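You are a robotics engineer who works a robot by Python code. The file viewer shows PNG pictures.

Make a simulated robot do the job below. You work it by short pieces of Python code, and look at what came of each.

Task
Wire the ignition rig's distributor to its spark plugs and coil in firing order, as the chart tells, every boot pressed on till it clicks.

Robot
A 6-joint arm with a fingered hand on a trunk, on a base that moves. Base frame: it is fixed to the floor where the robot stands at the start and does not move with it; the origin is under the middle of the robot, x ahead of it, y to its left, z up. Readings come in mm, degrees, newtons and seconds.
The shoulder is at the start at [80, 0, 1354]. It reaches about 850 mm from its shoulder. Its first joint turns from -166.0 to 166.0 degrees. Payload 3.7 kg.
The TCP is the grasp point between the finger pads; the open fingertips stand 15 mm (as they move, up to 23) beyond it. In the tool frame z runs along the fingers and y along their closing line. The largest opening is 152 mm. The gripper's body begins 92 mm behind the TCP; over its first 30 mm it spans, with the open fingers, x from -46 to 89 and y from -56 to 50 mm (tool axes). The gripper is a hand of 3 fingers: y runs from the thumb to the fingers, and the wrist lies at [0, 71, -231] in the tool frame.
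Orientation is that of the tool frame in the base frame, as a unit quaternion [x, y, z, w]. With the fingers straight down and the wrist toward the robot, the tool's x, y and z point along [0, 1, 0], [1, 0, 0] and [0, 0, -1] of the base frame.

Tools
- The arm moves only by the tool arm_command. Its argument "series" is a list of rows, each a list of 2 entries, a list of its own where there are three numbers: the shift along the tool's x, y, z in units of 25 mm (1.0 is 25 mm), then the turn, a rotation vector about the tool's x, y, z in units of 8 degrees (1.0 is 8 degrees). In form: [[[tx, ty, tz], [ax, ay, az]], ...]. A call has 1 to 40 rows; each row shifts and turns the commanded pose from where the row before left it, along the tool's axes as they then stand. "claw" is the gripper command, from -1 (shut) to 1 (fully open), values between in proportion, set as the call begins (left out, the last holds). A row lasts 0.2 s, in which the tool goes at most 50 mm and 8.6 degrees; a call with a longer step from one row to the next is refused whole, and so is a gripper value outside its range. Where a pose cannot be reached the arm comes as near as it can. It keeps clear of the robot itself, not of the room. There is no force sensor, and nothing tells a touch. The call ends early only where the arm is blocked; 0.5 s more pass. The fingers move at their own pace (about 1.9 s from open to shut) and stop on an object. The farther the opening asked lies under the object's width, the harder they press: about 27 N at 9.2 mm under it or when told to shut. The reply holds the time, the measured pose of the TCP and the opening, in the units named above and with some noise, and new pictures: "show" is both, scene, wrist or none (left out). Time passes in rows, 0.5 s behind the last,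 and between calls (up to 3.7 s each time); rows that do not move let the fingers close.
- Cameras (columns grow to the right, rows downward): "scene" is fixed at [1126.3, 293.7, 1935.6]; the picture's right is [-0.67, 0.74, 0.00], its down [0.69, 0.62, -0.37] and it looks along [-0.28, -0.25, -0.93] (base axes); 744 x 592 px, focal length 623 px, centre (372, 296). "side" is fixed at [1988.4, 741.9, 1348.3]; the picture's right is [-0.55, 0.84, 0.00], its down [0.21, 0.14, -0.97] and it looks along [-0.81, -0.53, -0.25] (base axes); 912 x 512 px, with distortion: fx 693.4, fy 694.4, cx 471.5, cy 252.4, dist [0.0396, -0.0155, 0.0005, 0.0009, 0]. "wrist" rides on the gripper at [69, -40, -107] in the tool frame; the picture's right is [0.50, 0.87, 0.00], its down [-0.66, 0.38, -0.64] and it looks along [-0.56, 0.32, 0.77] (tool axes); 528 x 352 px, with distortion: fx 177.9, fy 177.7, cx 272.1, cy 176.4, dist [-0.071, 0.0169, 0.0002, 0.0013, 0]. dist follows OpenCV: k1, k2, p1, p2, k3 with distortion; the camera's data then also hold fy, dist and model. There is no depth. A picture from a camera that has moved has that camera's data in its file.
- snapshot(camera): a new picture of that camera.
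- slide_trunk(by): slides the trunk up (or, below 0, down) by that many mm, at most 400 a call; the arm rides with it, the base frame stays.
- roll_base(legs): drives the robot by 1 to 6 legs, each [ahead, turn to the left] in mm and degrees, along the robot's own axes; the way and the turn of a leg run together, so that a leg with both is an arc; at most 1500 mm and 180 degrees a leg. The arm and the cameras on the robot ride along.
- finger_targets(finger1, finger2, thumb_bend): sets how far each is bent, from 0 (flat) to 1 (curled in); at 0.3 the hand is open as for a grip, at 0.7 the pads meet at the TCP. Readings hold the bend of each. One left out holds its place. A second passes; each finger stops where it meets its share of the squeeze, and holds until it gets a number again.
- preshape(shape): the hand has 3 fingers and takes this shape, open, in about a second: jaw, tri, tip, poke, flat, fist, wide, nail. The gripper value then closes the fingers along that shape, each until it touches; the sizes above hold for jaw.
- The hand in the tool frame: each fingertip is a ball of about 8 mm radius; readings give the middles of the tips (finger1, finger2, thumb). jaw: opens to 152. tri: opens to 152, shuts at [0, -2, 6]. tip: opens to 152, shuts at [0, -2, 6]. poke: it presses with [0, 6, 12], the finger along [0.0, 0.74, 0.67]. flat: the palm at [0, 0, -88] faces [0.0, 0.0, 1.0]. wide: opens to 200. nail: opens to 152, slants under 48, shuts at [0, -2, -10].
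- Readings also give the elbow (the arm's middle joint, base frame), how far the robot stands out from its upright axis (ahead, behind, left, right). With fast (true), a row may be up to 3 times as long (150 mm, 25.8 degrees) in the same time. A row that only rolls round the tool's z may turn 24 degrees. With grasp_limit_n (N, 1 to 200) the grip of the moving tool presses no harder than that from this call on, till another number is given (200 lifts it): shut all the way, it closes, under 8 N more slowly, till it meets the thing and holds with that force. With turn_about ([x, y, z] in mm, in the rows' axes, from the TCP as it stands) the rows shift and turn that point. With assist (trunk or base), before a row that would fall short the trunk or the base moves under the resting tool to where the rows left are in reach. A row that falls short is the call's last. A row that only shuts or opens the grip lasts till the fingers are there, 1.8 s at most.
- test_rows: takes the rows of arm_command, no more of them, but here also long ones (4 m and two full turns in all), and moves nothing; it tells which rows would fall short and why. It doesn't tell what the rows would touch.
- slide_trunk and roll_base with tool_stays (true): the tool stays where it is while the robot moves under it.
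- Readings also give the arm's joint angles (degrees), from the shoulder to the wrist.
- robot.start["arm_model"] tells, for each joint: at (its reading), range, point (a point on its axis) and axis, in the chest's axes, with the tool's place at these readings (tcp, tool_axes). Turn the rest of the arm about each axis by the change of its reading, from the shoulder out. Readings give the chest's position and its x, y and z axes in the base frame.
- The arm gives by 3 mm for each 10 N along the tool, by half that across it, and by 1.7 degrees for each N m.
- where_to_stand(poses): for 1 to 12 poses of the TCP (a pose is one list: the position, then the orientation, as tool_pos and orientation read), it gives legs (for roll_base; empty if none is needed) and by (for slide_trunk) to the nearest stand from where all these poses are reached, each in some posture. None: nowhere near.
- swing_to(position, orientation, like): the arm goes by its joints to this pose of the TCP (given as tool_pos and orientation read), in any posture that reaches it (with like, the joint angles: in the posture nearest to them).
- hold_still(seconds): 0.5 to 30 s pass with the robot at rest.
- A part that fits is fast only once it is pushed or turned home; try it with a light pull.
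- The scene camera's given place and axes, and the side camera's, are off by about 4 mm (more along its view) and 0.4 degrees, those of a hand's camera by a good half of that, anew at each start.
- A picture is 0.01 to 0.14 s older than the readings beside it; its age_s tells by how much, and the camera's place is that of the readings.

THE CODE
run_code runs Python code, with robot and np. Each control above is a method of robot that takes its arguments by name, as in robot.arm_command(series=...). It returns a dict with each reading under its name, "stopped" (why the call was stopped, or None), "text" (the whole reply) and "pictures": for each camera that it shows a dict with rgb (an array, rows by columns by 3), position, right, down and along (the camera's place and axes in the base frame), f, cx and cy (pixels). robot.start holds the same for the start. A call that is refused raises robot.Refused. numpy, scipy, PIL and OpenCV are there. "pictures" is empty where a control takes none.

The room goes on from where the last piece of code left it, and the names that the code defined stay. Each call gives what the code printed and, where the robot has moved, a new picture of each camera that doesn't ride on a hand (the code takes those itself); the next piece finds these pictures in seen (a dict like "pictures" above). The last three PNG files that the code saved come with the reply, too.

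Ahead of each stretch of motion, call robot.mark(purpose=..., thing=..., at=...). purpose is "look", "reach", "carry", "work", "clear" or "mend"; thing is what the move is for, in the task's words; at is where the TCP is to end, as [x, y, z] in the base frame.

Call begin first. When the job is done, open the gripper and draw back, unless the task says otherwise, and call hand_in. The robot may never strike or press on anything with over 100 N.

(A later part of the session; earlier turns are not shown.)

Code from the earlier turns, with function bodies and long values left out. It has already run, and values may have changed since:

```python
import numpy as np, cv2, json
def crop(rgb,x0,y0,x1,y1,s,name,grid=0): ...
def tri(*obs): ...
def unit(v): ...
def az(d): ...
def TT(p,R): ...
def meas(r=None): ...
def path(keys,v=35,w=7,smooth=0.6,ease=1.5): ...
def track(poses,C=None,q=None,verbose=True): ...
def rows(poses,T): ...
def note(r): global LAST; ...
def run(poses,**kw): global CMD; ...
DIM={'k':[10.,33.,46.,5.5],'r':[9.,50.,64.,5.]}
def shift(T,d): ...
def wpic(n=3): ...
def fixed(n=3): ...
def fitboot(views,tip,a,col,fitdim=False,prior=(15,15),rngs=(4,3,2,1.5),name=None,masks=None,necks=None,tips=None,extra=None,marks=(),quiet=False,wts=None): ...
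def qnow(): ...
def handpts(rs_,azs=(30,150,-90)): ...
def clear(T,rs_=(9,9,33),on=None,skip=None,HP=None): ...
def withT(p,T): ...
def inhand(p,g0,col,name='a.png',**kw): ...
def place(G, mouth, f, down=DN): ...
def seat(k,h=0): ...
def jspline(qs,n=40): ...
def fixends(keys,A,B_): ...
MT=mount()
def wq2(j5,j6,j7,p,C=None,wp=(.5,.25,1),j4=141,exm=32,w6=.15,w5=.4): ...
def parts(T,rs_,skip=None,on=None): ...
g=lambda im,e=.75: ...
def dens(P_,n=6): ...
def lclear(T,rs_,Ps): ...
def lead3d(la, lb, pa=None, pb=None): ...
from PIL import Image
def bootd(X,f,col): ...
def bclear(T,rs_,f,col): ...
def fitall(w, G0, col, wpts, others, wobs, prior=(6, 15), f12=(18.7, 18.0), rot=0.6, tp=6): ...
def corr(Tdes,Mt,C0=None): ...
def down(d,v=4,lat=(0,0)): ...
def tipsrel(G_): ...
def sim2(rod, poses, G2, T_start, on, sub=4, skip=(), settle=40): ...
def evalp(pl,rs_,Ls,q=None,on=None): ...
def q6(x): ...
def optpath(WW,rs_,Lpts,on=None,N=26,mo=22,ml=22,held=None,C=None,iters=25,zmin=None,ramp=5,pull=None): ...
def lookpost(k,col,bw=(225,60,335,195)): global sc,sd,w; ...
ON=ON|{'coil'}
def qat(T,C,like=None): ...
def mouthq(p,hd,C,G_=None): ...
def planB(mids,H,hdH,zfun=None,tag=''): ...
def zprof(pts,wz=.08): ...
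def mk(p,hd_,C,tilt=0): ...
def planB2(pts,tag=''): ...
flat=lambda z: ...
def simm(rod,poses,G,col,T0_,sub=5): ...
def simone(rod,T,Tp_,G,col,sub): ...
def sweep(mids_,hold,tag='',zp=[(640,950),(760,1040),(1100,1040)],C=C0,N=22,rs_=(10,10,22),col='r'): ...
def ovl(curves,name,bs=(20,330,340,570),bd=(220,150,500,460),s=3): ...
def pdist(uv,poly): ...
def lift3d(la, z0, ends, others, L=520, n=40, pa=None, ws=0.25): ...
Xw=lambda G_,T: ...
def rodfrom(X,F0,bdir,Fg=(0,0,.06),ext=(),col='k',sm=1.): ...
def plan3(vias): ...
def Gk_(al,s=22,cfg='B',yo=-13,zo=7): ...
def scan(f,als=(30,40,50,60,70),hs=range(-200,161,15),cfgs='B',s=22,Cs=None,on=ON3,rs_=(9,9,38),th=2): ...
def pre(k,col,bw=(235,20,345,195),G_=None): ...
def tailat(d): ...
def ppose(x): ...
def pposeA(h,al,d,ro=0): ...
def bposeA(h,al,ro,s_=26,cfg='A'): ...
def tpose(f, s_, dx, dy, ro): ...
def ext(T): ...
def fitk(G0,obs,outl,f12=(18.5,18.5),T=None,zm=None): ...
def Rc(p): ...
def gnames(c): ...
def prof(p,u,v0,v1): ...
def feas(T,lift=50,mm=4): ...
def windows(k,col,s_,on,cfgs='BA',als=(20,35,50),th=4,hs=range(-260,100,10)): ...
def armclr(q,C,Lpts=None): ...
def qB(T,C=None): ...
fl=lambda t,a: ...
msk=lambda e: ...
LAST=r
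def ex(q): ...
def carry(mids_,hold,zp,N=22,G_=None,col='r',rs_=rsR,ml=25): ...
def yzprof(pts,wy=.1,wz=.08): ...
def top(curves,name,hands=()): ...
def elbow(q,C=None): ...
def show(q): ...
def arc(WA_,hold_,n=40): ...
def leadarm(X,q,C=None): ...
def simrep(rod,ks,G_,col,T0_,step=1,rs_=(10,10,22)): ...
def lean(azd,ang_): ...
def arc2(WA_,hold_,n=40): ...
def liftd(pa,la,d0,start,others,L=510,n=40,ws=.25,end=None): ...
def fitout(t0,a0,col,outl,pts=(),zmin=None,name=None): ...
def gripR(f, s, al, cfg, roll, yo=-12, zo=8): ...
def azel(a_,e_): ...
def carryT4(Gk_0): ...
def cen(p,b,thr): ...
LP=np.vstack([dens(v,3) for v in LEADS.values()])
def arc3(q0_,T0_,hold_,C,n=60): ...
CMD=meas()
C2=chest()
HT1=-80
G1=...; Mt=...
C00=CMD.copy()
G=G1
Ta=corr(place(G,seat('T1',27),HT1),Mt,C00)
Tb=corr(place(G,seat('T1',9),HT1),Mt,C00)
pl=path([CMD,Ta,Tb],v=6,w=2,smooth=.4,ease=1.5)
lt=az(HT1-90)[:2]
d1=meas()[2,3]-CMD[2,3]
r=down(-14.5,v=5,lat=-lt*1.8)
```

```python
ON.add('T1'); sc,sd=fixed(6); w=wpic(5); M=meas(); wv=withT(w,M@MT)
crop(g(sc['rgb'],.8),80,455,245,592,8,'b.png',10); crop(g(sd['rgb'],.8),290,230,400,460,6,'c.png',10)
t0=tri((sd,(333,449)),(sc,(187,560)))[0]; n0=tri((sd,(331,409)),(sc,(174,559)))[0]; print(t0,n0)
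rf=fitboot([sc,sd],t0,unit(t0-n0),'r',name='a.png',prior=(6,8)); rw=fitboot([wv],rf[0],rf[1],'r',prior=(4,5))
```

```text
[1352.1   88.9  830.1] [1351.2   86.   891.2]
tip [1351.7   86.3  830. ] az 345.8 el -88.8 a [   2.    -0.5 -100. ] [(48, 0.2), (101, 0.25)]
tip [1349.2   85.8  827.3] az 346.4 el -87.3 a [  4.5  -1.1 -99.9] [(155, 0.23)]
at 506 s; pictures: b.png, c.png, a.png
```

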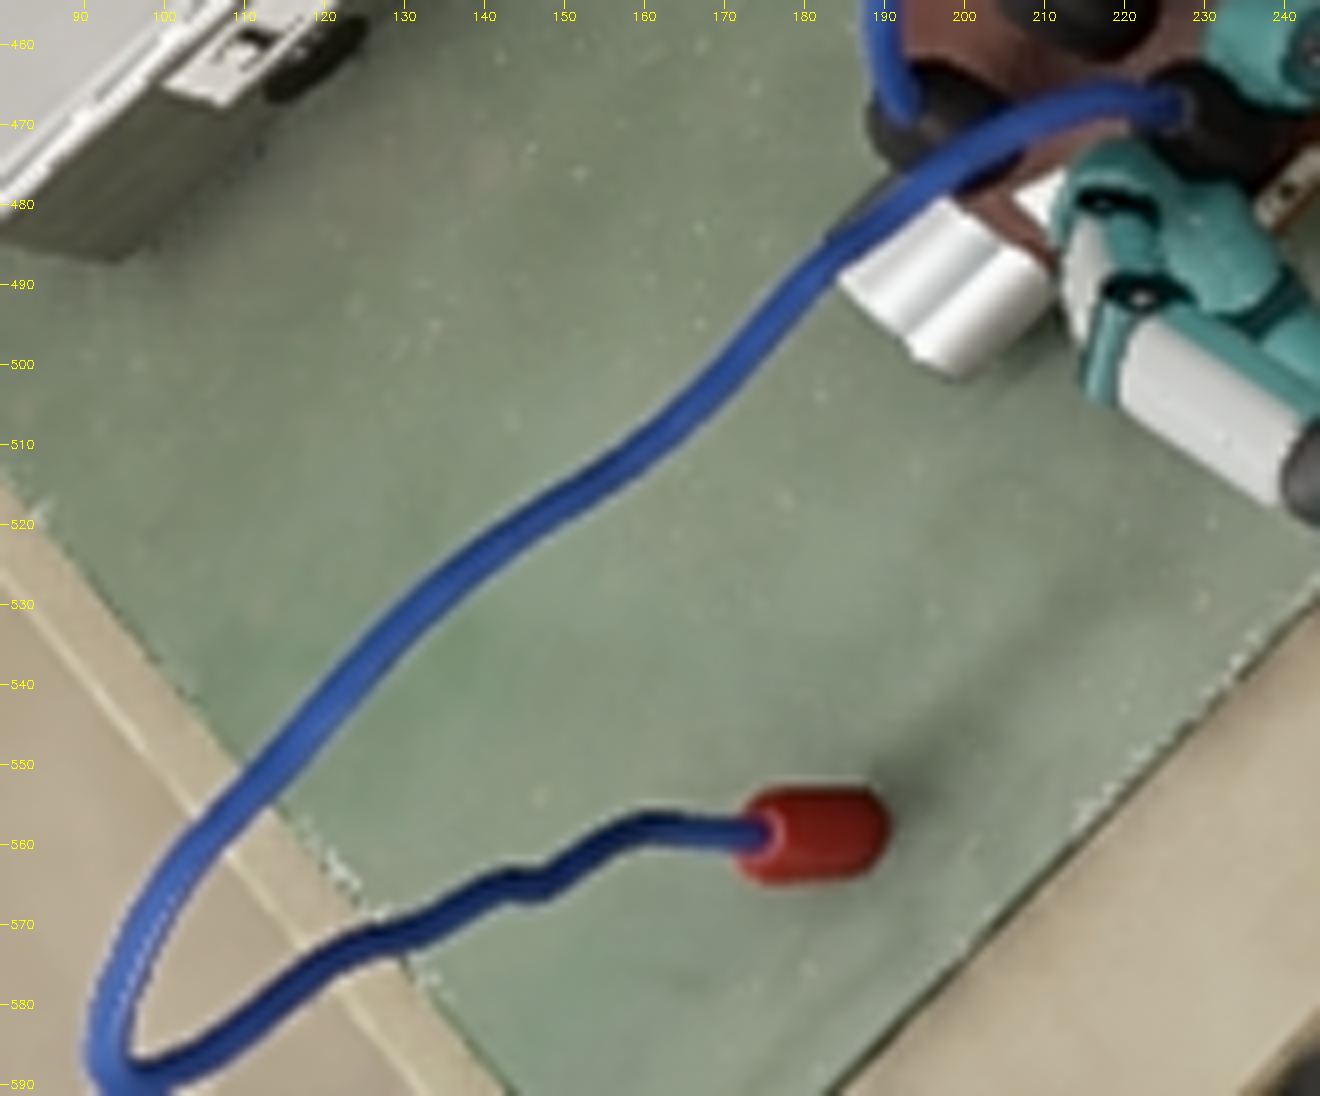

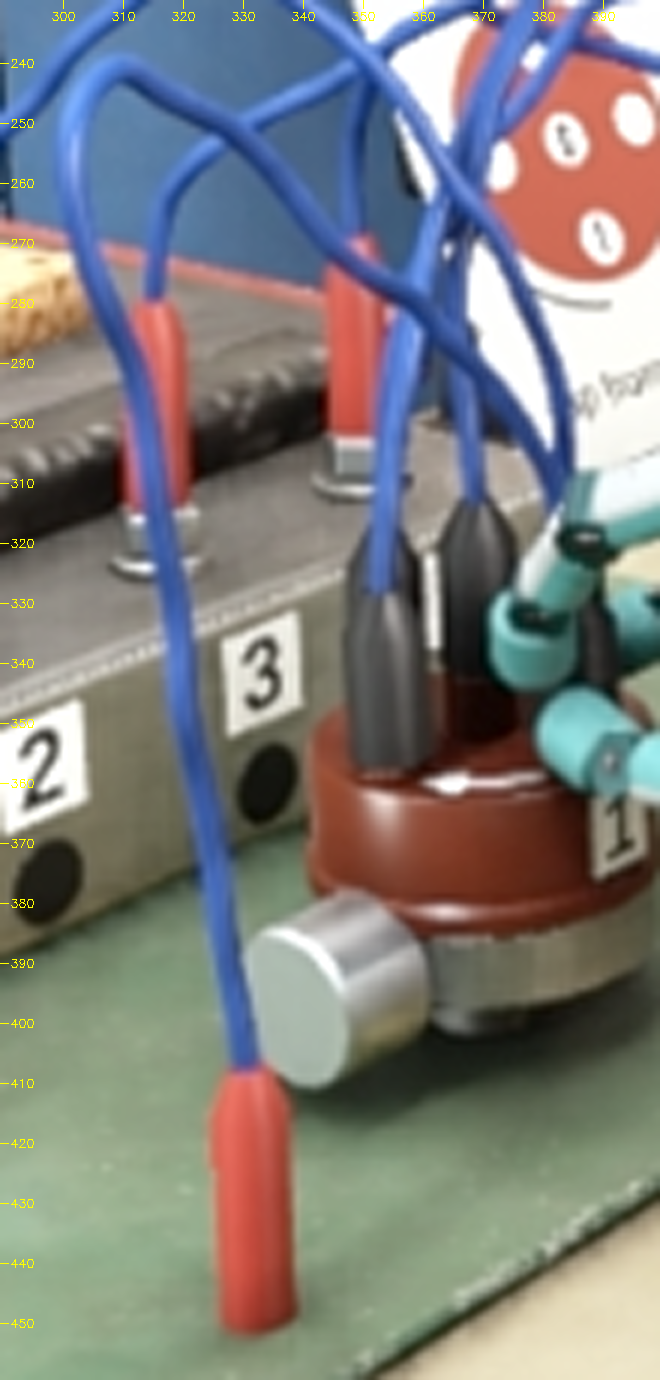

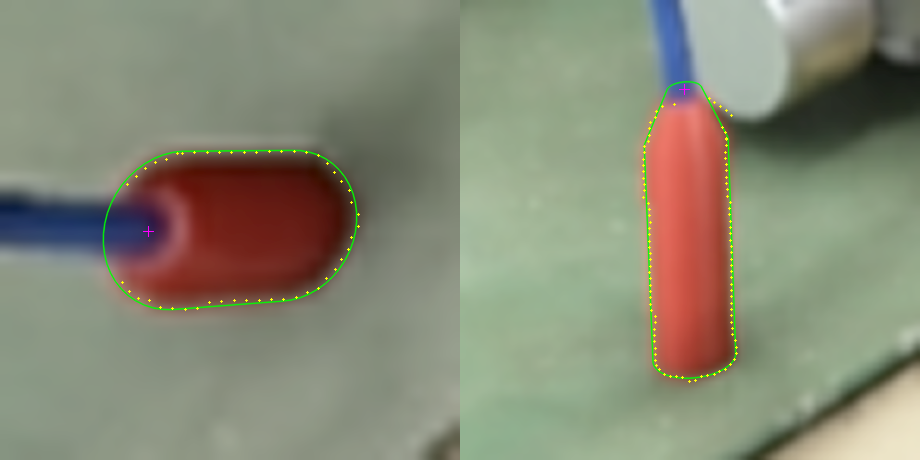

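```python
LD=lead3d([(226,468),(217,467),(207,470),(196,477),(184,486),(172,498),(160,510),(145,520),(132,531),(120,543),(108,556),(99,568),(94,578),(93,586),(97,590),(106,586),(117,576),(127,572),(135,569),(142,565),(147,565),(155,560),(162,558),(174,559)],[(385,327),(382,312),(377,302),(368,290),(358,280),(347,273),(339,264),(331,253),(322,246),(313,242),(308,241),(303,246),(301,256),(302,268),(306,280),(312,293),(315,310),(318,332),(320,350),(324,368),(328,388),(331,407)])
rb=(np.array([1349.8,86,827.6]),unit([.03,-.008,-1]),DIM['r'])
Gr=Gk_(36,38,'B',yo=-12.8,zo=6)
for h in (-90,-80,-70,-60):
    T=place(Gr,rb[0],h,rb[1]); q=qB(T,C2); print(h,None if q is None else (q.round(),round(ex(q))),clear(T,(10,10,35)),lclear(T,(10,10,35),dens(LD[:-6])),bclear(T,(10.5,10.5,34),rb,'r'))
for h in (-95,-88,-80,-72):
    T=place(Gr,seat('p1',-6),h); q=qB(T,C2); print('p1',h,None if q is None else q.round(),clear(T,(10,10,22),skip='p1'),parts(T,(10,10,42),skip='p1')['th'],lclear(T,(10,10,22),LP))
print(parts(CMD,(10,10,42),skip='T1'))
```

```text
length 499 [[1201, 60, 966], [1222, 55, 1017], [1249, 57, 1047], [1276, 62, 1066], [1300, 64, 1090], [1322, 68, 1112], [1345, 72, 1127], [1368, 77, 1133], [1387, 87, 1110], [1374, 85, 1072], [1363, 83, 1011], [1353, 82, 940]]
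-90 (array([  26.,   15.,    0.,   77.,  -61., -108.,  -16.]), 188) (20.7, 'table', 'f1') 45.0 [1.7, 1.7, 4.0]
-80 (array([  26.,    8.,    0.,   86.,  -63., -100.,  -23.]), 154) (20.5, 'table', 'f1') 46.4 [1.7, 1.7, 4.0]
-70 (array([ 28.,   2.,   0.,  93., -63., -90., -29.]), 122) (20.3, 'table', 'f1') 48.0 [1.7, 1.7, 4.1]
-60 (array([ 32.,  -3.,   0.,  99., -61., -78., -36.]), 95) (20.1, 'table', 'f1') 49.4 [1.7, 1.7, 4.1]
p1 -95 [ 50.  45.   0.  44. -63. -90. -24.] (32.5, 'block', 'f1') (33.5, 'p2') 50.8
p1 -88 [ 52.  39.   0.  56. -63. -86. -33.] (32.5, 'block', 'f1') (27.6, 'p2') 42.3
p1 -80 [ 54.  34.   0.  66. -60. -79. -42.] (28.4, 'T2', 'cam') (20.0, 'p2') 32.2
p1 -72 [ 56.  29.   0.  74. -56. -72. -50.] (22.6, 'p2', 'th') (12.2, 'p2') 30.2
{'f1': (13.7, 'cap'), 'f2': (23.3, 'C'), 'th': (14.8, 'T4'), 'palm': (103.5, 'cap'), 'wrist': (173.0, 'table'), 'cam': (98.9, 'table')}
at 506 s; pictures: none, as the robot has not moved
```

```python
LPx=np.vstack([LP,dens(LD,3),np.linspace(rb[0],LD[-1],12)])
Tg=place(Gr,rb[0],-80,rb[1]); Tpre=shift(Tg,az(100)*38+[0,0,10])
M=meas(); Toff=shift(CMD,az(95)*28+[0,0,2])
k1,Z=optpath([qB(Toff,C2),qB(shift(place(Gr,(1275,125,885),-78),[0,0,0]),C2),qB(Tpre,C2)],(10,10,35),LPx,N=10,ml=22,mo=22,ramp=5,iters=15)
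ks=[CMD]+fixends(k1,Toff,Tpre); pl=path(ks,v=24,w=6,smooth=.5,ease=2.5); ok,ms,qs=evalp(pl,(10,10,35),{'LP':LPx}); print([T[:3,3].round().tolist() for T in pl]); cl=[clear(T,(10,10,35),skip='T1')[0] for T in pl]; print(cl,[bclear(T,(10,10,35),rb,'r') for T in pl[-4:]])
r=robot.test_rows(series=rows(pl,CMD)); print(r['text'][:200])
if ok and min(cl)>5 and 'every row' in r['text']:
    robot.mark(purpose='clear',thing='black boot on tower 1',at=Toff[:3,3].round().tolist())
    r=robot.finger_targets(finger1=.68,finger2=.68,thumb_bend=.56); note(r); print(r['fingertips'],r['bend'])
    robot.mark(purpose='reach',thing='red boot of the lead for plug 1',at=Tpre[:3,3].round().tolist())
    r=run(pl); print(r['fingertips'],r['bend'])
    lookpost('T1','k'); M=meas(); rw=fitboot([withT(w,M@MT)],rb[0],rb[1],'r',name='a.png',prior=(5,6)); Image.fromarray(g(w['rgb'],.7)).resize((1056,704)).save('c.png')
```

```text
rows 11 maxstep 4.8 minmarg 8.7 end [  20.9    4.3    0.    93.1  -63.6 -106.3  -23.2]
clear [-2, 7, 20, 24, 29, 39, 52, 46, 39, 36, 35] (-2.6, 'T1', 'f2')
LP [10, 20, 39, 49, 62, 61, 45, 31, 24, 24, 26]
ex 35
[[1206.0, 79.0, 944.0], [1206.0, 93.0, 945.0], [1216.0, 109.0, 938.0], [1234.0, 117.0, 927.0], [1254.0, 121.0, 917.0], [1275.0, 124.0, 908.0], [1295.0, 126.0, 900.0], [1317.0, 128.0, 892.0], [1337.0, 129.0, 885.0], [1350.0, 130.0, 881.0], [1354.0, 131.0, 879.0]]
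[15.4, 21.9, 26.9, 24.9, 29.7, 39.6, 52.3, 46.6, 39.8, 36.4, 35.0] [[33.4, 29.0, 57.8], [27.1, 20.9, 38.4], [28.3, 20.7, 29.0], [29.5, 21.5, 26.6]]
every row is in reach
fingertips at the last pose, as now bent (base frame): [[1360.0, 131.0, 867.0], [1361.0, 119.0, 884.0], [1330.0, 115.0, 872.0]]
t 507.5 pos [1207.3, 71.8, 943.5] dev [ 0.4 -2.6 -0.6] ang [-0.3 -0.  -0.1] q [44.8, -12.1, 0.0, 118.1, -68.0, -85.2, -40.0] stopped None
[[11.0, 5.6, 6.1], [-10.7, 6.9, 5.7], [0.7, -35.5, 6.7]] [0.68, 0.67, 0.56]
t 510.6 pos [1354.1, 127.6, 878.8] dev [ 0.4 -3.2 -0.6] ang [-0.2 -0.1  0.2] q [21.6, 4.3, 0.0, 92.8, -63.5, -105.3, -23.1] stopped None
[[11.0, 5.6, 6.1], [-10.0, 5.7, 6.0], [-0.1, -35.2, 6.0]] [0.68, 0.69, 0.56]
tip [1349.8   82.   827.5] az 26.1 el -89.0 a [   1.5    0.7 -100. ] [(157, 0.18)]
at 511 s; pictures: scene, side, b.png, a.png, c.png
```

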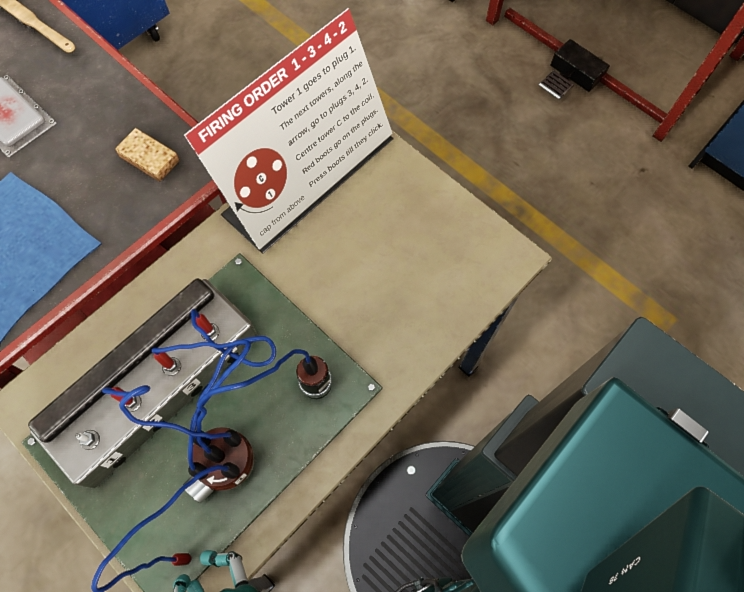

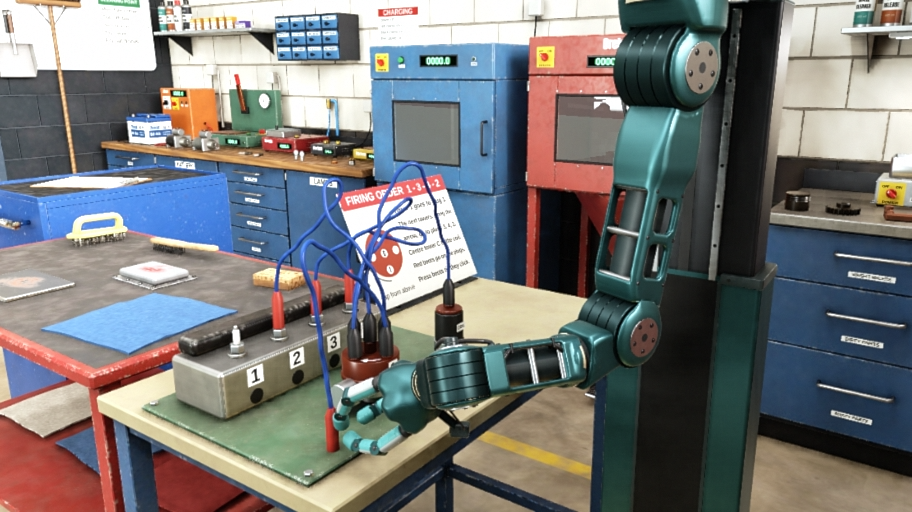

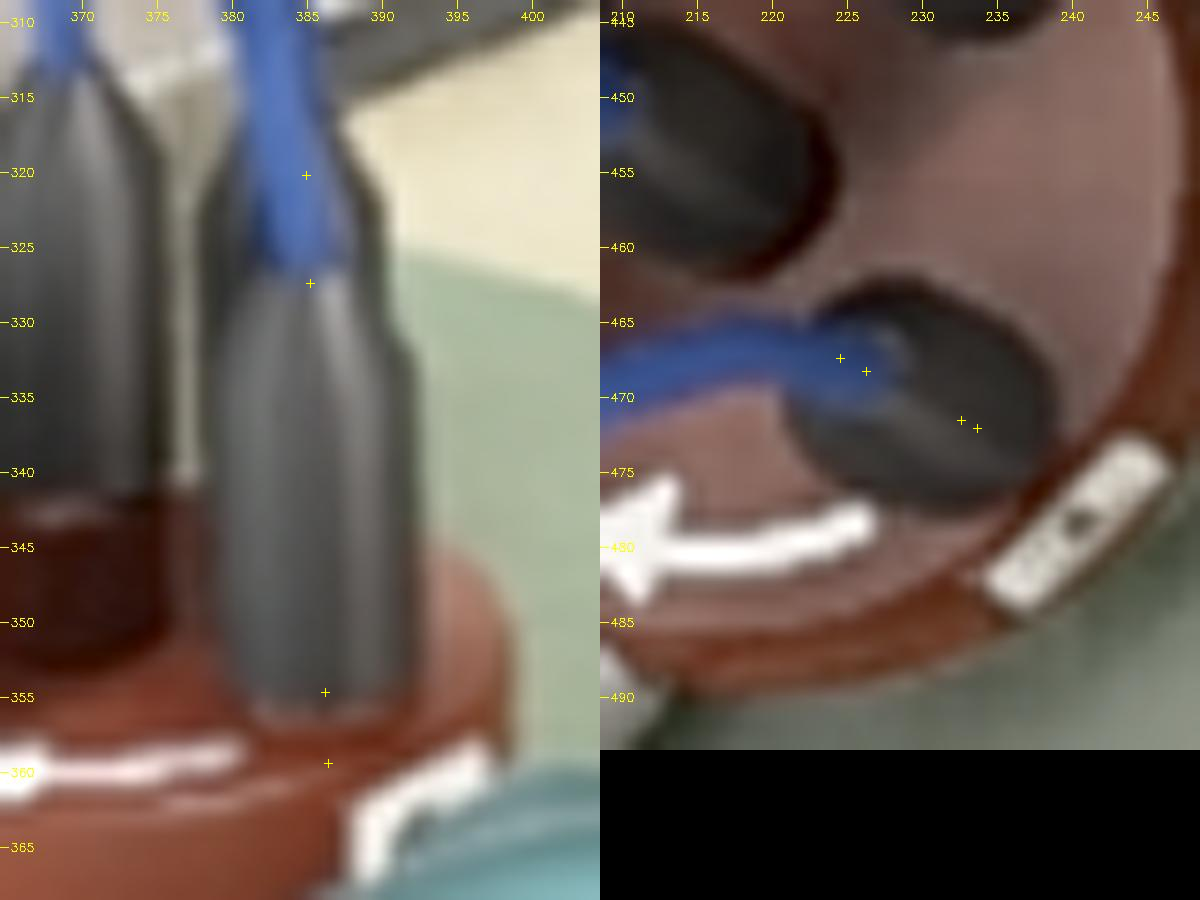

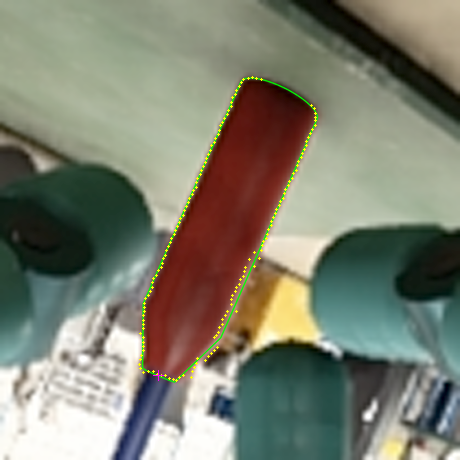

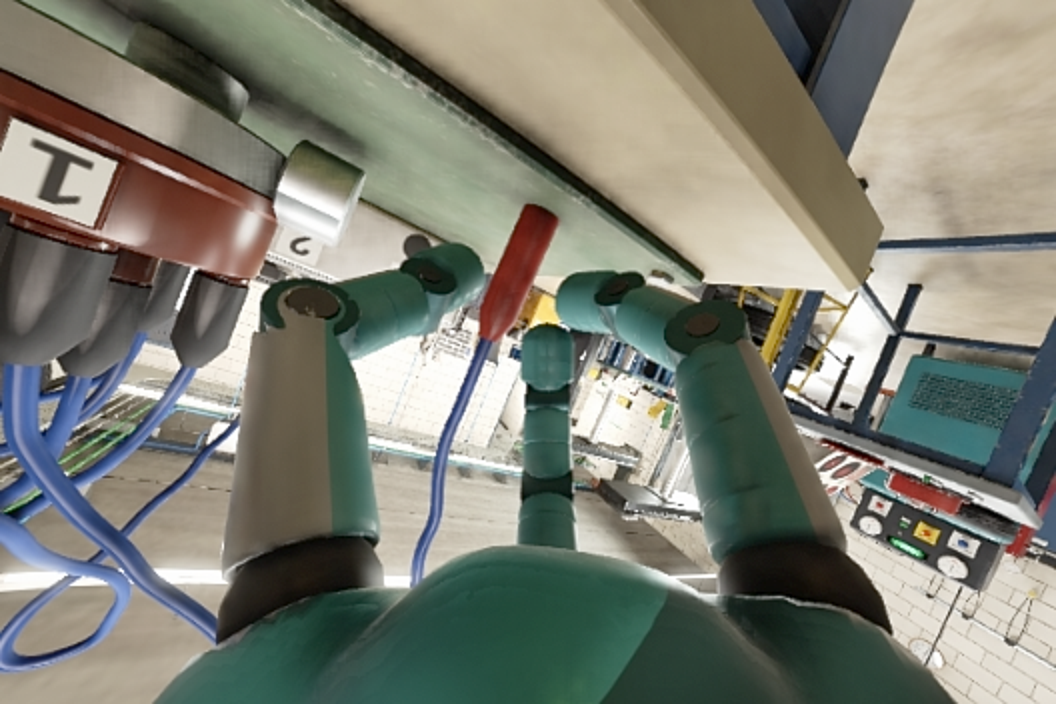

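```python
rb=(np.array([1349.8,83,827.5]),unit([.018,.003,-1]),DIM['r']); Gr=Gk_(36,38,'B',yo=-13.2,zo=6)
dv=M[:3,3]-CMD[:3,3]; Tg=place(Gr,rb[0],-80,rb[1]); Tgc=shift(Tg,-dv*[1,.8,1])
pl=path([CMD,shift(Tgc,az(100)*16+[0,0,2]),Tgc],v=11,w=3,smooth=.4,ease=1.5); print(len(pl),[bclear(shift(T,dv),(11,11,35),rb,'r') for T in pl]); track(pl)
robot.mark(purpose='reach',thing='red boot of the lead for plug 1',at=Tg[:3,3].round().tolist())
r=run(pl); w=wpic(4); Gq=inhand(w,Gr,'r',name='a.png',prior=(4,6)); tipsrel(Gq)
ft=np.array(LAST['fingertips']); t,a=Gq; d=ft-t; n=unit(np.array([0,0,1.])-a*a[2]); hh=d@n; ll=d@np.cross(n,a)
if abs(hh[:2].mean())<4 and ll[:2].min()>14 and ll[2]<-14:
    r=robot.finger_targets(finger1=.70,finger2=.70,thumb_bend=.75); note(r); print(r['fingertips'],r['bend'])
    w=wpic(4); G=inhand(w,(Gq[0]+[0,3.5,0],Gq[1]),'r',name='b.png',prior=(4,8),masks=[lambda e:((e[:,1]<132)|(e[:,1]>163))]); tipsrel(G)
```

```text
6 [[27.8, 18.8, 24.5], [20.9, 11.6, 18.1], [13.8, 5.8, 11.9], [7.4, 2.1, 7.1], [3.1, 1.7, 4.9], [2.1, 2.5, 4.8]]
rows 6 maxstep 1.7 minmarg 9.4 end [  26.8    8.6    0.    85.9  -62.9 -100.2  -24. ]
t 512.1 pos [1360.6, 88.9, 869.2] dev [-0.2 -3.6 -0.7] ang [ 0.  -0.1  0.2] q [27.2, 8.7, 0.0, 85.7, -62.7, -99.6, -24.1] stopped None
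mouth in tool [ 30.7 -13.8  28.5] axis [74.8  1.  66.3] tilt 41.6 tips s [29.4 45.2 38.2] dist [20.  22.3 21.4] h [-3.9  9.9  3.7]
G [ 30.7 -13.8  28.5] [74.8  1.  66.3] s [29.4 45.2 38.2] h [-3.9  9.9  3.7] lat [ 19.6  20.  -21. ]
t 513.3 pos [1361.3, 89.1, 871.4] dev [ 0.5 -3.4  1.5] ang [-0.2 -0.3  0.1] q [27.1, 8.6, 0.0, 86.1, -62.8, -99.7, -24.2] stopped None
[[12.2, 6.9, 8.0], [-7.0, 4.2, 6.7], [-0.1, -16.9, 8.8]] [0.66, 0.7, 0.68]
mouth in tool [ 30.4 -13.8  25.8] axis [45.3 -7.5 88.8] tilt 62.7 tips s [25.6 35.3 28.7] dist [20.5 29.1 20.2] h [10.8 26.7 18.5]
G [ 30.4 -13.8  25.8] [45.3 -7.5 88.8] s [25.6 35.3 28.7] h [10.8 26.7 18.5] lat [17.5 11.6 -8. ]
at 513 s; pictures: scene, side, a.png, b.png
```

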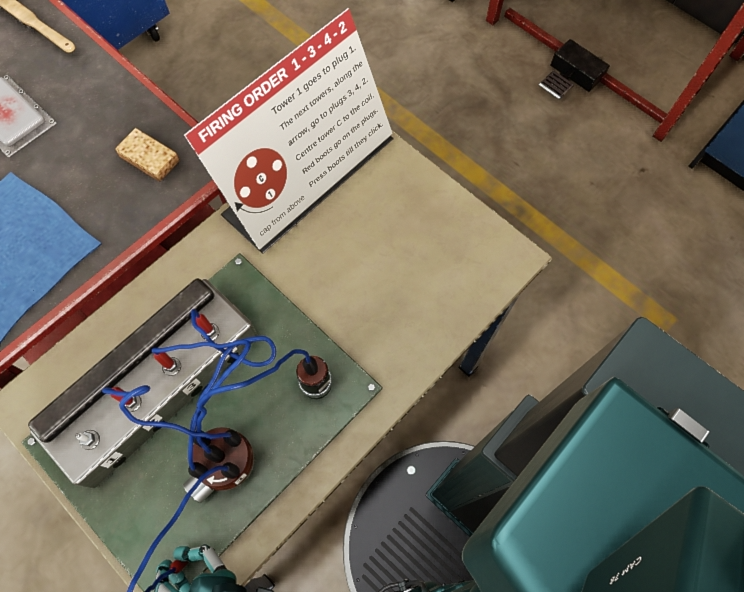

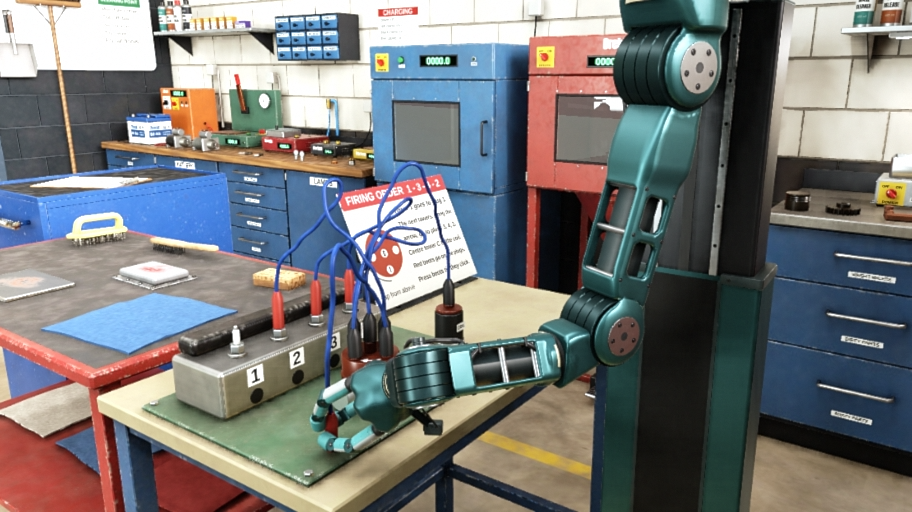

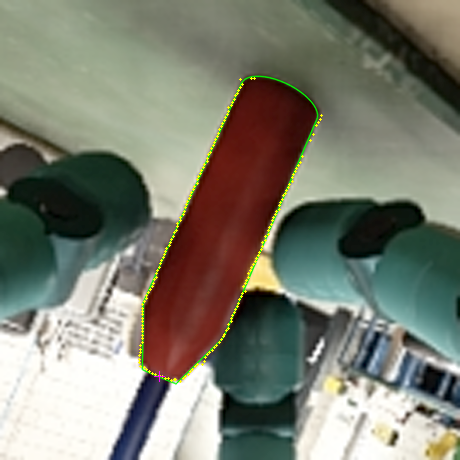

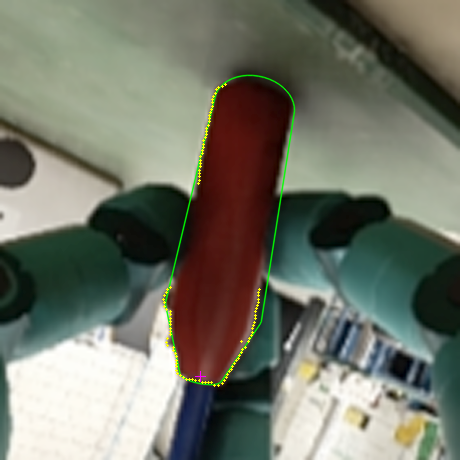

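```python
sc,sd=fixed(6); w=wpic(6); M=meas()
crop(g(w['rgb'],.5),225,95,320,205,10,'a.png',5)
ims=[]
for p,b,s,e in ((sd,(305,385,365,460),12,.7),(sc,(150,535,215,592),14,.6)):
    crop(g(p['rgb'],e),*b,s,'tmp.jpg',5); ims.append(np.array(Image.open('tmp.jpg')))
H_=max(i.shape[0] for i in ims); Image.fromarray(np.hstack([np.pad(i,((0,H_-i.shape[0]),(0,0),(0,0))) for i in ims])).save('b.png')
```

```text
at 513 s; pictures: a.png, b.png
```

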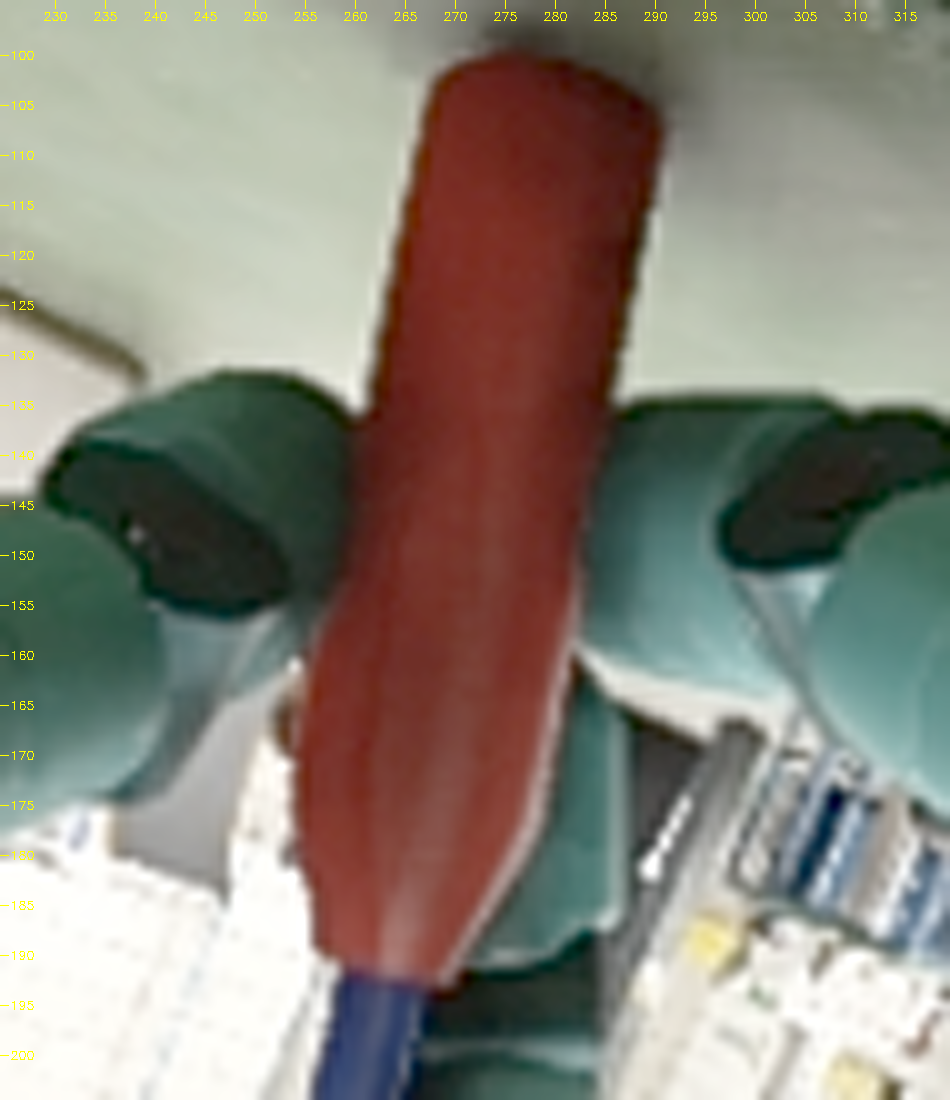

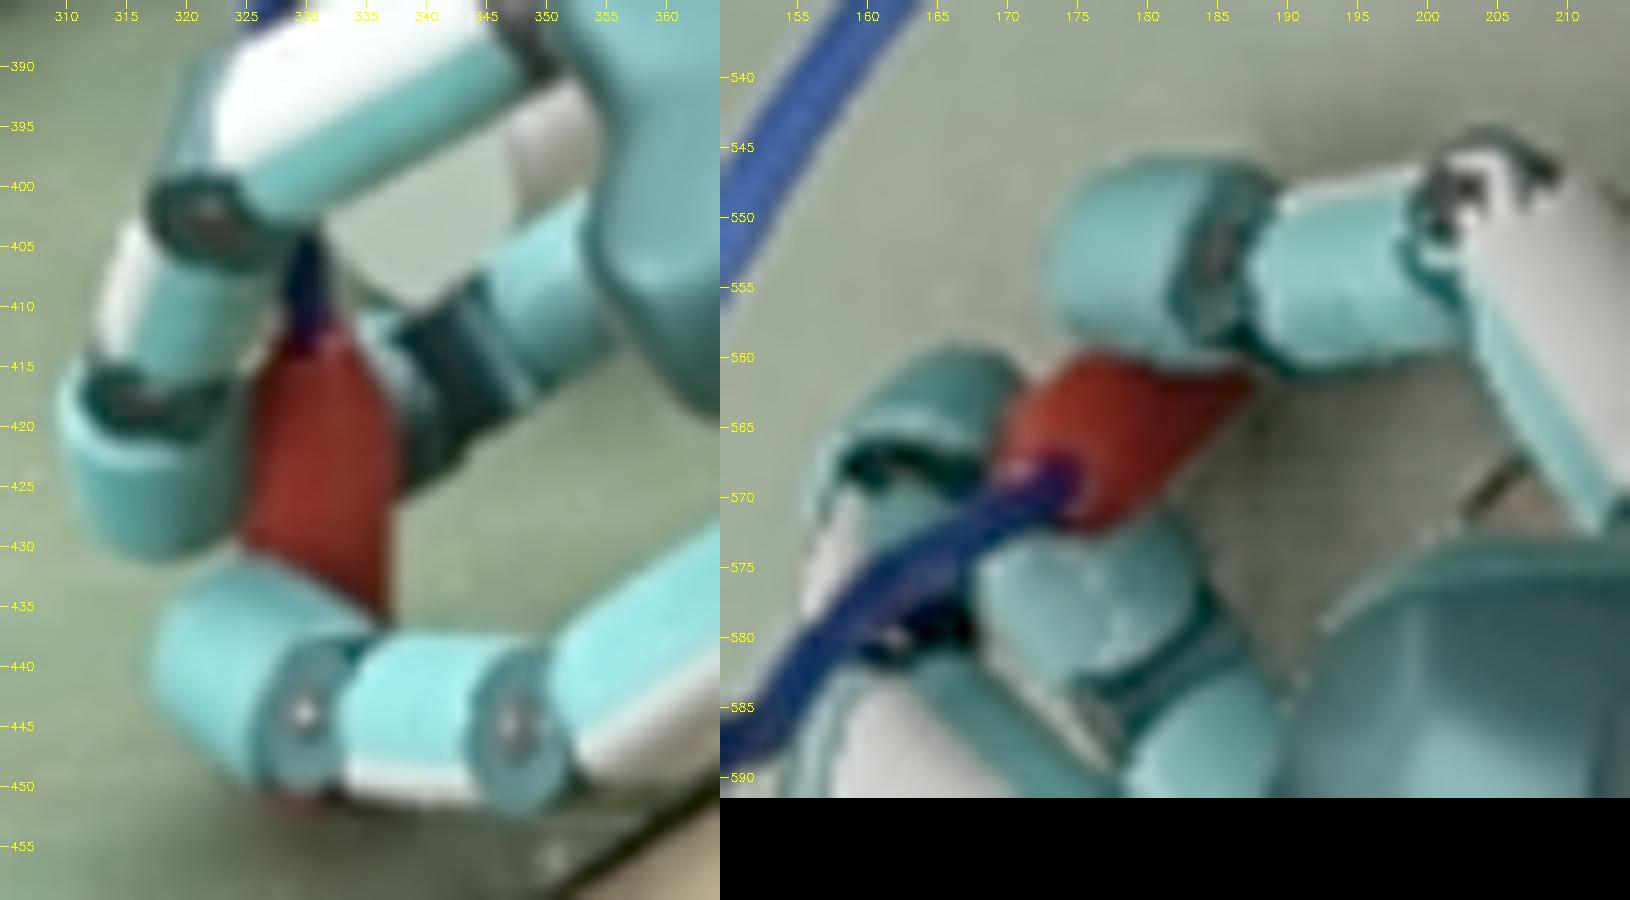

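```python
P_=[(268,103),(272,100.5),(277,99.8),(283,101.5),(288,104),(290.8,107.5),(288.5,119),(286,132),(282.3,155),(280.5,167),(278,179),(274,186),(269,193.3),(256,189),(255,183),(253.8,175),(255,164),(261.7,133),(265,116)]
G1,Mt=fitall(w,(np.array([30,-12,28.]),unit([.6,-.1,.78])),'r',P_,[(sc,[(170.5,564.5),(174,560.2),(186,563),(181,569.5),(176,572.7)],np.array((173.2,569.3))),(sd,[(337.3,421),(337.2,428),(336.8,434),(335,415),(326,416),(329,452.3)],np.array((330.3,412.3)))],[],f12=(17,17),prior=(10,25),tp=3)
tipsrel(G1); ft=np.array(LAST['fingertips']); print(ft)
X=handpts((12,7,17)); print(np.c_[X[:,4],bootd(X[:,:3],(*G1,DIM['r']),'r')-X[:,3]][X[:,4]<3].round(1).T)
```

```text
G [ 30.5 -14.2  27.4] [ 67.2 -18.6  71.7] tilt 45.8 pose off [ 3.3 -0.3 -0.5 -0.   0.3 -0.1] px off [ 0.1 -0.2  0.1 -0. ] cost 14.4
world mouth [1352.1   82.2  829.9] axis [-13.4 -21.6 -96.7]
G [ 30.5 -14.2  27.4] [ 67.2 -18.6  71.7] s [30.1 43.4 33.4] h [ 3.2 15.   7.7] lat [ 15.5   7.8 -10.7]
[[ 12.2   6.9   8. ]
 [ -7.    4.2   6.7]
 [ -0.1 -16.9   8.8]]
[[ 0.   0.   0.   0.   0.   0.   0.   0.   0.   0.   0.   0.   0.   0.
   0.   0.   0.   0.   1.   1.   1.   1.   1.   1.   1.   1.   1.   1.
   1.   1.   1.   1.   1.   1.   1.   1.   2.   2.   2.   2.   2.   2.
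   2.   2.   2.   2.   2.   2.   2.   2.   2.   2.   2.   2. ]
 [-2.7 -1.5  0.5  2.8  5.5  8.3 11.3 15.7 20.3 25.  29.8 34.8 39.7 44.4
  50.3 55.  59.3 64.1 -1.6 -1.2 -0.8  0.6  2.6  4.7  6.3  6.7  8.9 12.3
  16.6 21.3 26.3 30.5 35.6 41.3 47.5 54.  -5.  -4.1 -2.5 -0.5  1.8  4.3
   7.  11.  15.3 20.5 26.2 31.9 37.6 40.4 43.4 47.4 52.1 57.4]]
at 513 s; pictures: none, as the robot has not moved
```

```python
G=G1
for h in (-100,-92,-84,-76,-68):
    T=place(G,seat('p1',-8),h); q=qB(T,C2); q2=qB(place(G,seat('p1',50),h),C2); print('p1',h,None if q is None else q.round(),None if q2 is None else q2.round(),clear(T,(12,7,17),skip='p1'),parts(T,(10,10,42),skip='p1')['th'],lclear(T,(12,7,17),LP))
print(np.degrees(np.arctan2(*(M[:3,:3]@unit(np.array([0,0,1.])-G[1]*G[1][2]))[1::-1])))
```

```text
p1 -100 None [  54.   58.    0.   40.  -49. -104.  -22.] (32.3, 'cover', 'f1') (31.3, 'p2') 51.3
p1 -92 [ 55.  51.   0.  41. -48. -94. -25.] [  55.   51.    0.   53.  -49. -102.  -34.] (33.3, 'cover', 'th') (25.6, 'p2') 44.3
p1 -84 [ 56.  45.   0.  53. -48. -92. -35.] [ 56.  47.   0.  63. -49. -99. -44.] (28.3, 'p2', 'th') (18.3, 'p2') 37.7
p1 -76 [ 58.  41.   0.  61. -46. -87. -45.] [ 58.  43.   0.  70. -46. -95. -52.] (21.8, 'p2', 'th') (9.8, 'p2') 31.7
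p1 -68 [ 60.  38.   0.  68. -43. -83. -54.] [ 60.  40.   0.  75. -42. -91. -61.] (16.5, 'p2', 'th') (1.3, 'p2') 26.7
-68.90223425530925
at 513 s; pictures: none, as the robot has not moved
```

```python
HP1=-86; rs1=(12,7,17)
Xl=LD.copy(); nkw=M[:3,:3]@(G[0]-G[1]*65.4)+M[:3,3]; Xl+=np.linspace(0,1,len(Xl))[:,None]*(nkw-Xl[-1]); Xl[0]=seat('T1',46.1)
F0=TT(Xl[0],np.array([[0,0,1.],[0,1,0],[-1,0,0]]).T); rodD=rodfrom(Xl,F0,M[:3,:3]@G[1],Fg=(0,0,.2),col='r')
hold=[((1340,-55,955),-82),((1328,-115,976),-85),((1321.5,-145,978),HP1)]
hq=[qB(place(G,*p),C2) for p in hold]; print(np.round(hq))
W1=[qnow(),wq2(-58,-104,-32,(1362,60,915),exm=-999),hq[0]]
k1,Z=optpath(W1,rs1,LP,held=(*G,'r'),N=10,ml=30,mo=30,ramp=12,iters=12)
ks=fixends(jspline([q6(z) for z in Z[:-2:2]]+hq,80),CMD,place(G,*hold[-1]))
pl=path(ks,v=22,w=5,smooth=.6,ease=3.5); ok,ms,qs=evalp(pl,rs1,{'LP':LP}); print([(T[:3,:3]@G[0]+T[:3,3]).round().astype(int).tolist() for T in pl])
rE,outE=sim2(rodD,pl+[place(G,seat('p1'),HP1)],G,M,ON,sub=4)
print([leadarm(X,q) for X,q in zip(outE[1:],qs)]); top(outE[0:len(pl):3]+outE[-2:],'a.png'); print(outE[-1][::4].round().tolist())
```

```text
moments [13. 11.  8.  6.  4.  3.  3.  3.  2.  2.  2.]
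[[  48.   33.    0.   84.  -51. -108.  -46.]
 [  53.   43.    0.   70.  -50. -104.  -44.]
 [  56.   48.    0.   61.  -49. -100.  -41.]]
rows 17 maxstep 5.7 minmarg 7.1 end [ 55.9  47.8   0.   60.5 -48.9 -99.9 -41.3]
clear [22, 29, 39, 40, 41, 48, 48, 52, 57, 65, 73, 62, 52, 47, 45, 44, 43] (22.8, 'table', 'f1')
LP [99, 99, 98, 83, 70, 60, 54, 53, 58, 65, 75, 69, 62, 46, 36, 31, 29]
ex 159
[[1348, 84, 831], [1348, 77, 837], [1348, 65, 846], [1347, 50, 859], [1347, 34, 872], [1346, 18, 886], [1345, 3, 900], [1344, -12, 914], [1343, -27, 929], [1341, -42, 944], [1339, -58, 958], [1336, -77, 968], [1332, -98, 973], [1327, -118, 976], [1324, -133, 978], [1322, -142, 978], [1322, -145, 978]]
touch 000000000111121322 end moment 12.0
[150, 148, 145, 143, 142, 143, 144, 146, 148, 149, 146, 143, 137, 127, 120, 114, 112]
[[1200.0, 59.0, 967.0], [1203.0, 48.0, 998.0], [1210.0, 34.0, 1027.0], [1219.0, 18.0, 1055.0], [1227.0, 2.0, 1083.0], [1230.0, -13.0, 1113.0], [1232.0, -26.0, 1144.0], [1241.0, -40.0, 1172.0], [1264.0, -58.0, 1184.0], [1278.0, -75.0, 1159.0], [1284.0, -91.0, 1130.0], [1291.0, -110.0, 1104.0], [1299.0, -128.0, 1077.0], [1307.0, -141.0, 1047.0], [1315.0, -147.0, 1016.0], [1321.0, -145.0, 986.0]]
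at 513 s; pictures: a.png
```

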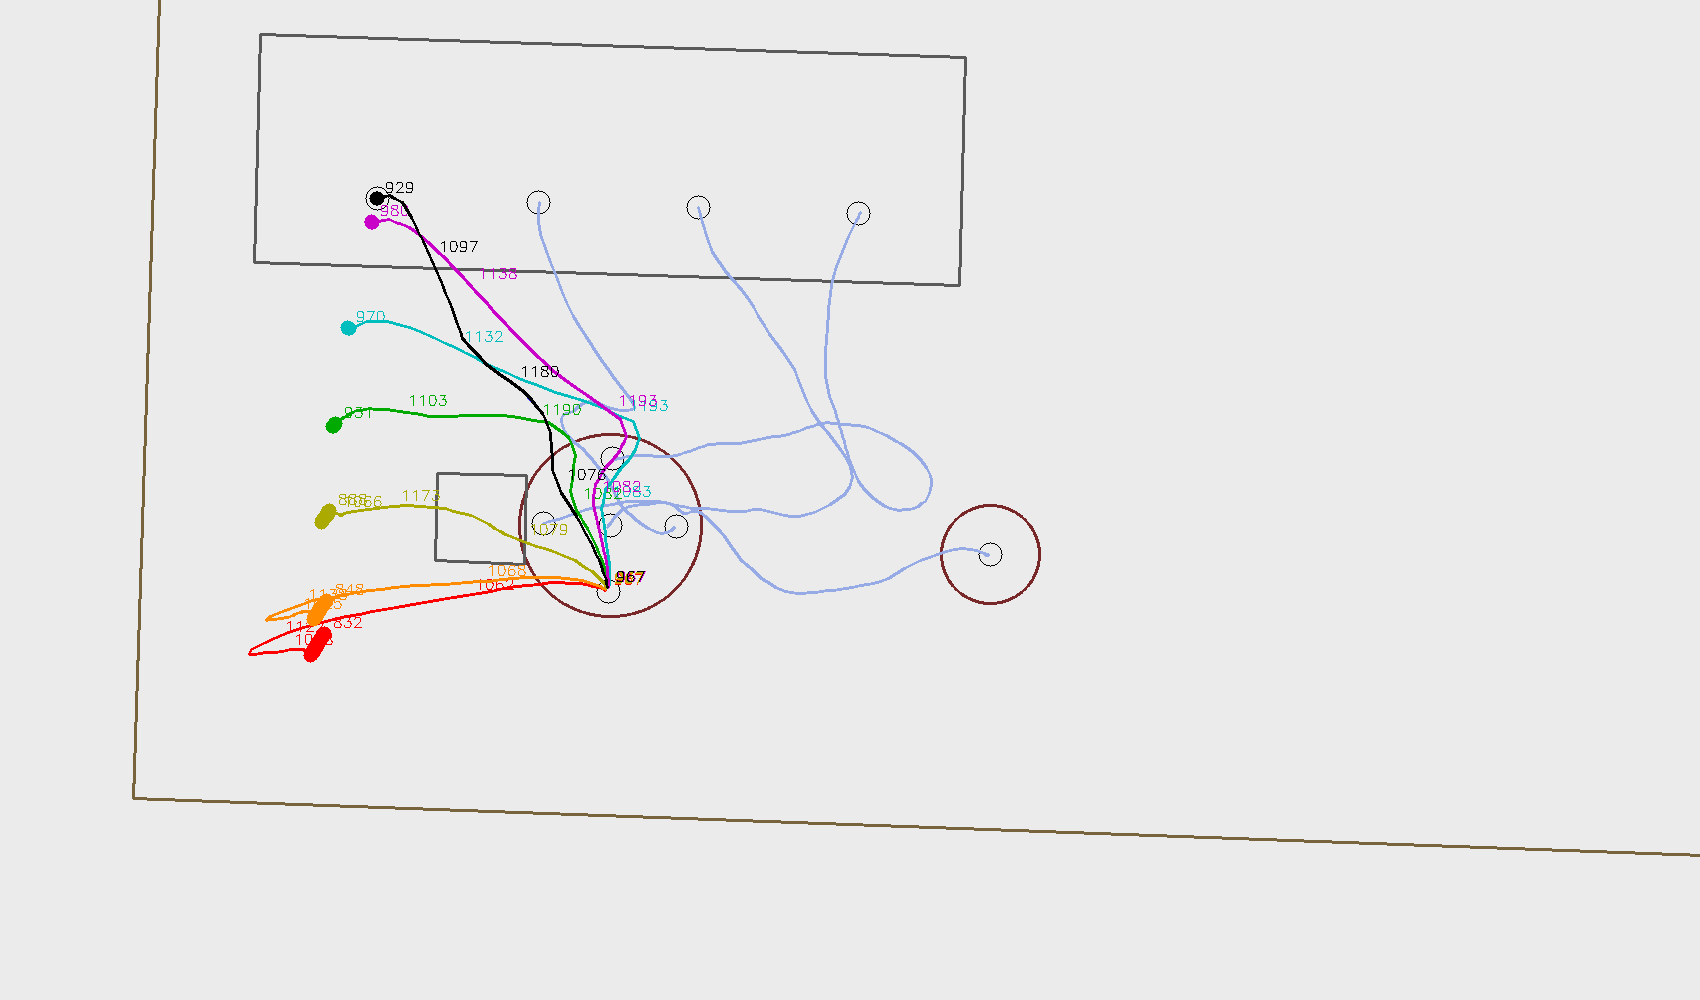

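```python
robot.mark(purpose='carry',thing='red boot to plug 1',at=pl[-1][:3,3].round().tolist())
r=run(pl); print(r['fingertips'],r['bend'])
sc,sd=fixed(5); w=wpic(5); pre('p1','r'); Image.fromarray(g(w['rgb'],.6)).resize((1056,704)).save('c.png')
```

```text
t 517.4 pos [1326.6, -152.2, 1018.9] dev [-0.8 -2.9 -1.9] ang [-0.  -0.2 -0.2] q [56.0, 47.9, 0.0, 60.4, -48.7, -99.8, -41.1] stopped None
[[6.9, 4.6, 7.0], [-8.8, 5.0, 7.0], [0.1, -5.9, 5.2]] [0.69, 0.69, 0.7]
{'p1': [278.5, 86.1], 'p2': [159.5, 47.7], 'p3': [-29.4, -23.5], 'p4': [-1932.5, -953.6]}
at 517 s; pictures: scene, side, b.png, a.png, c.png
```

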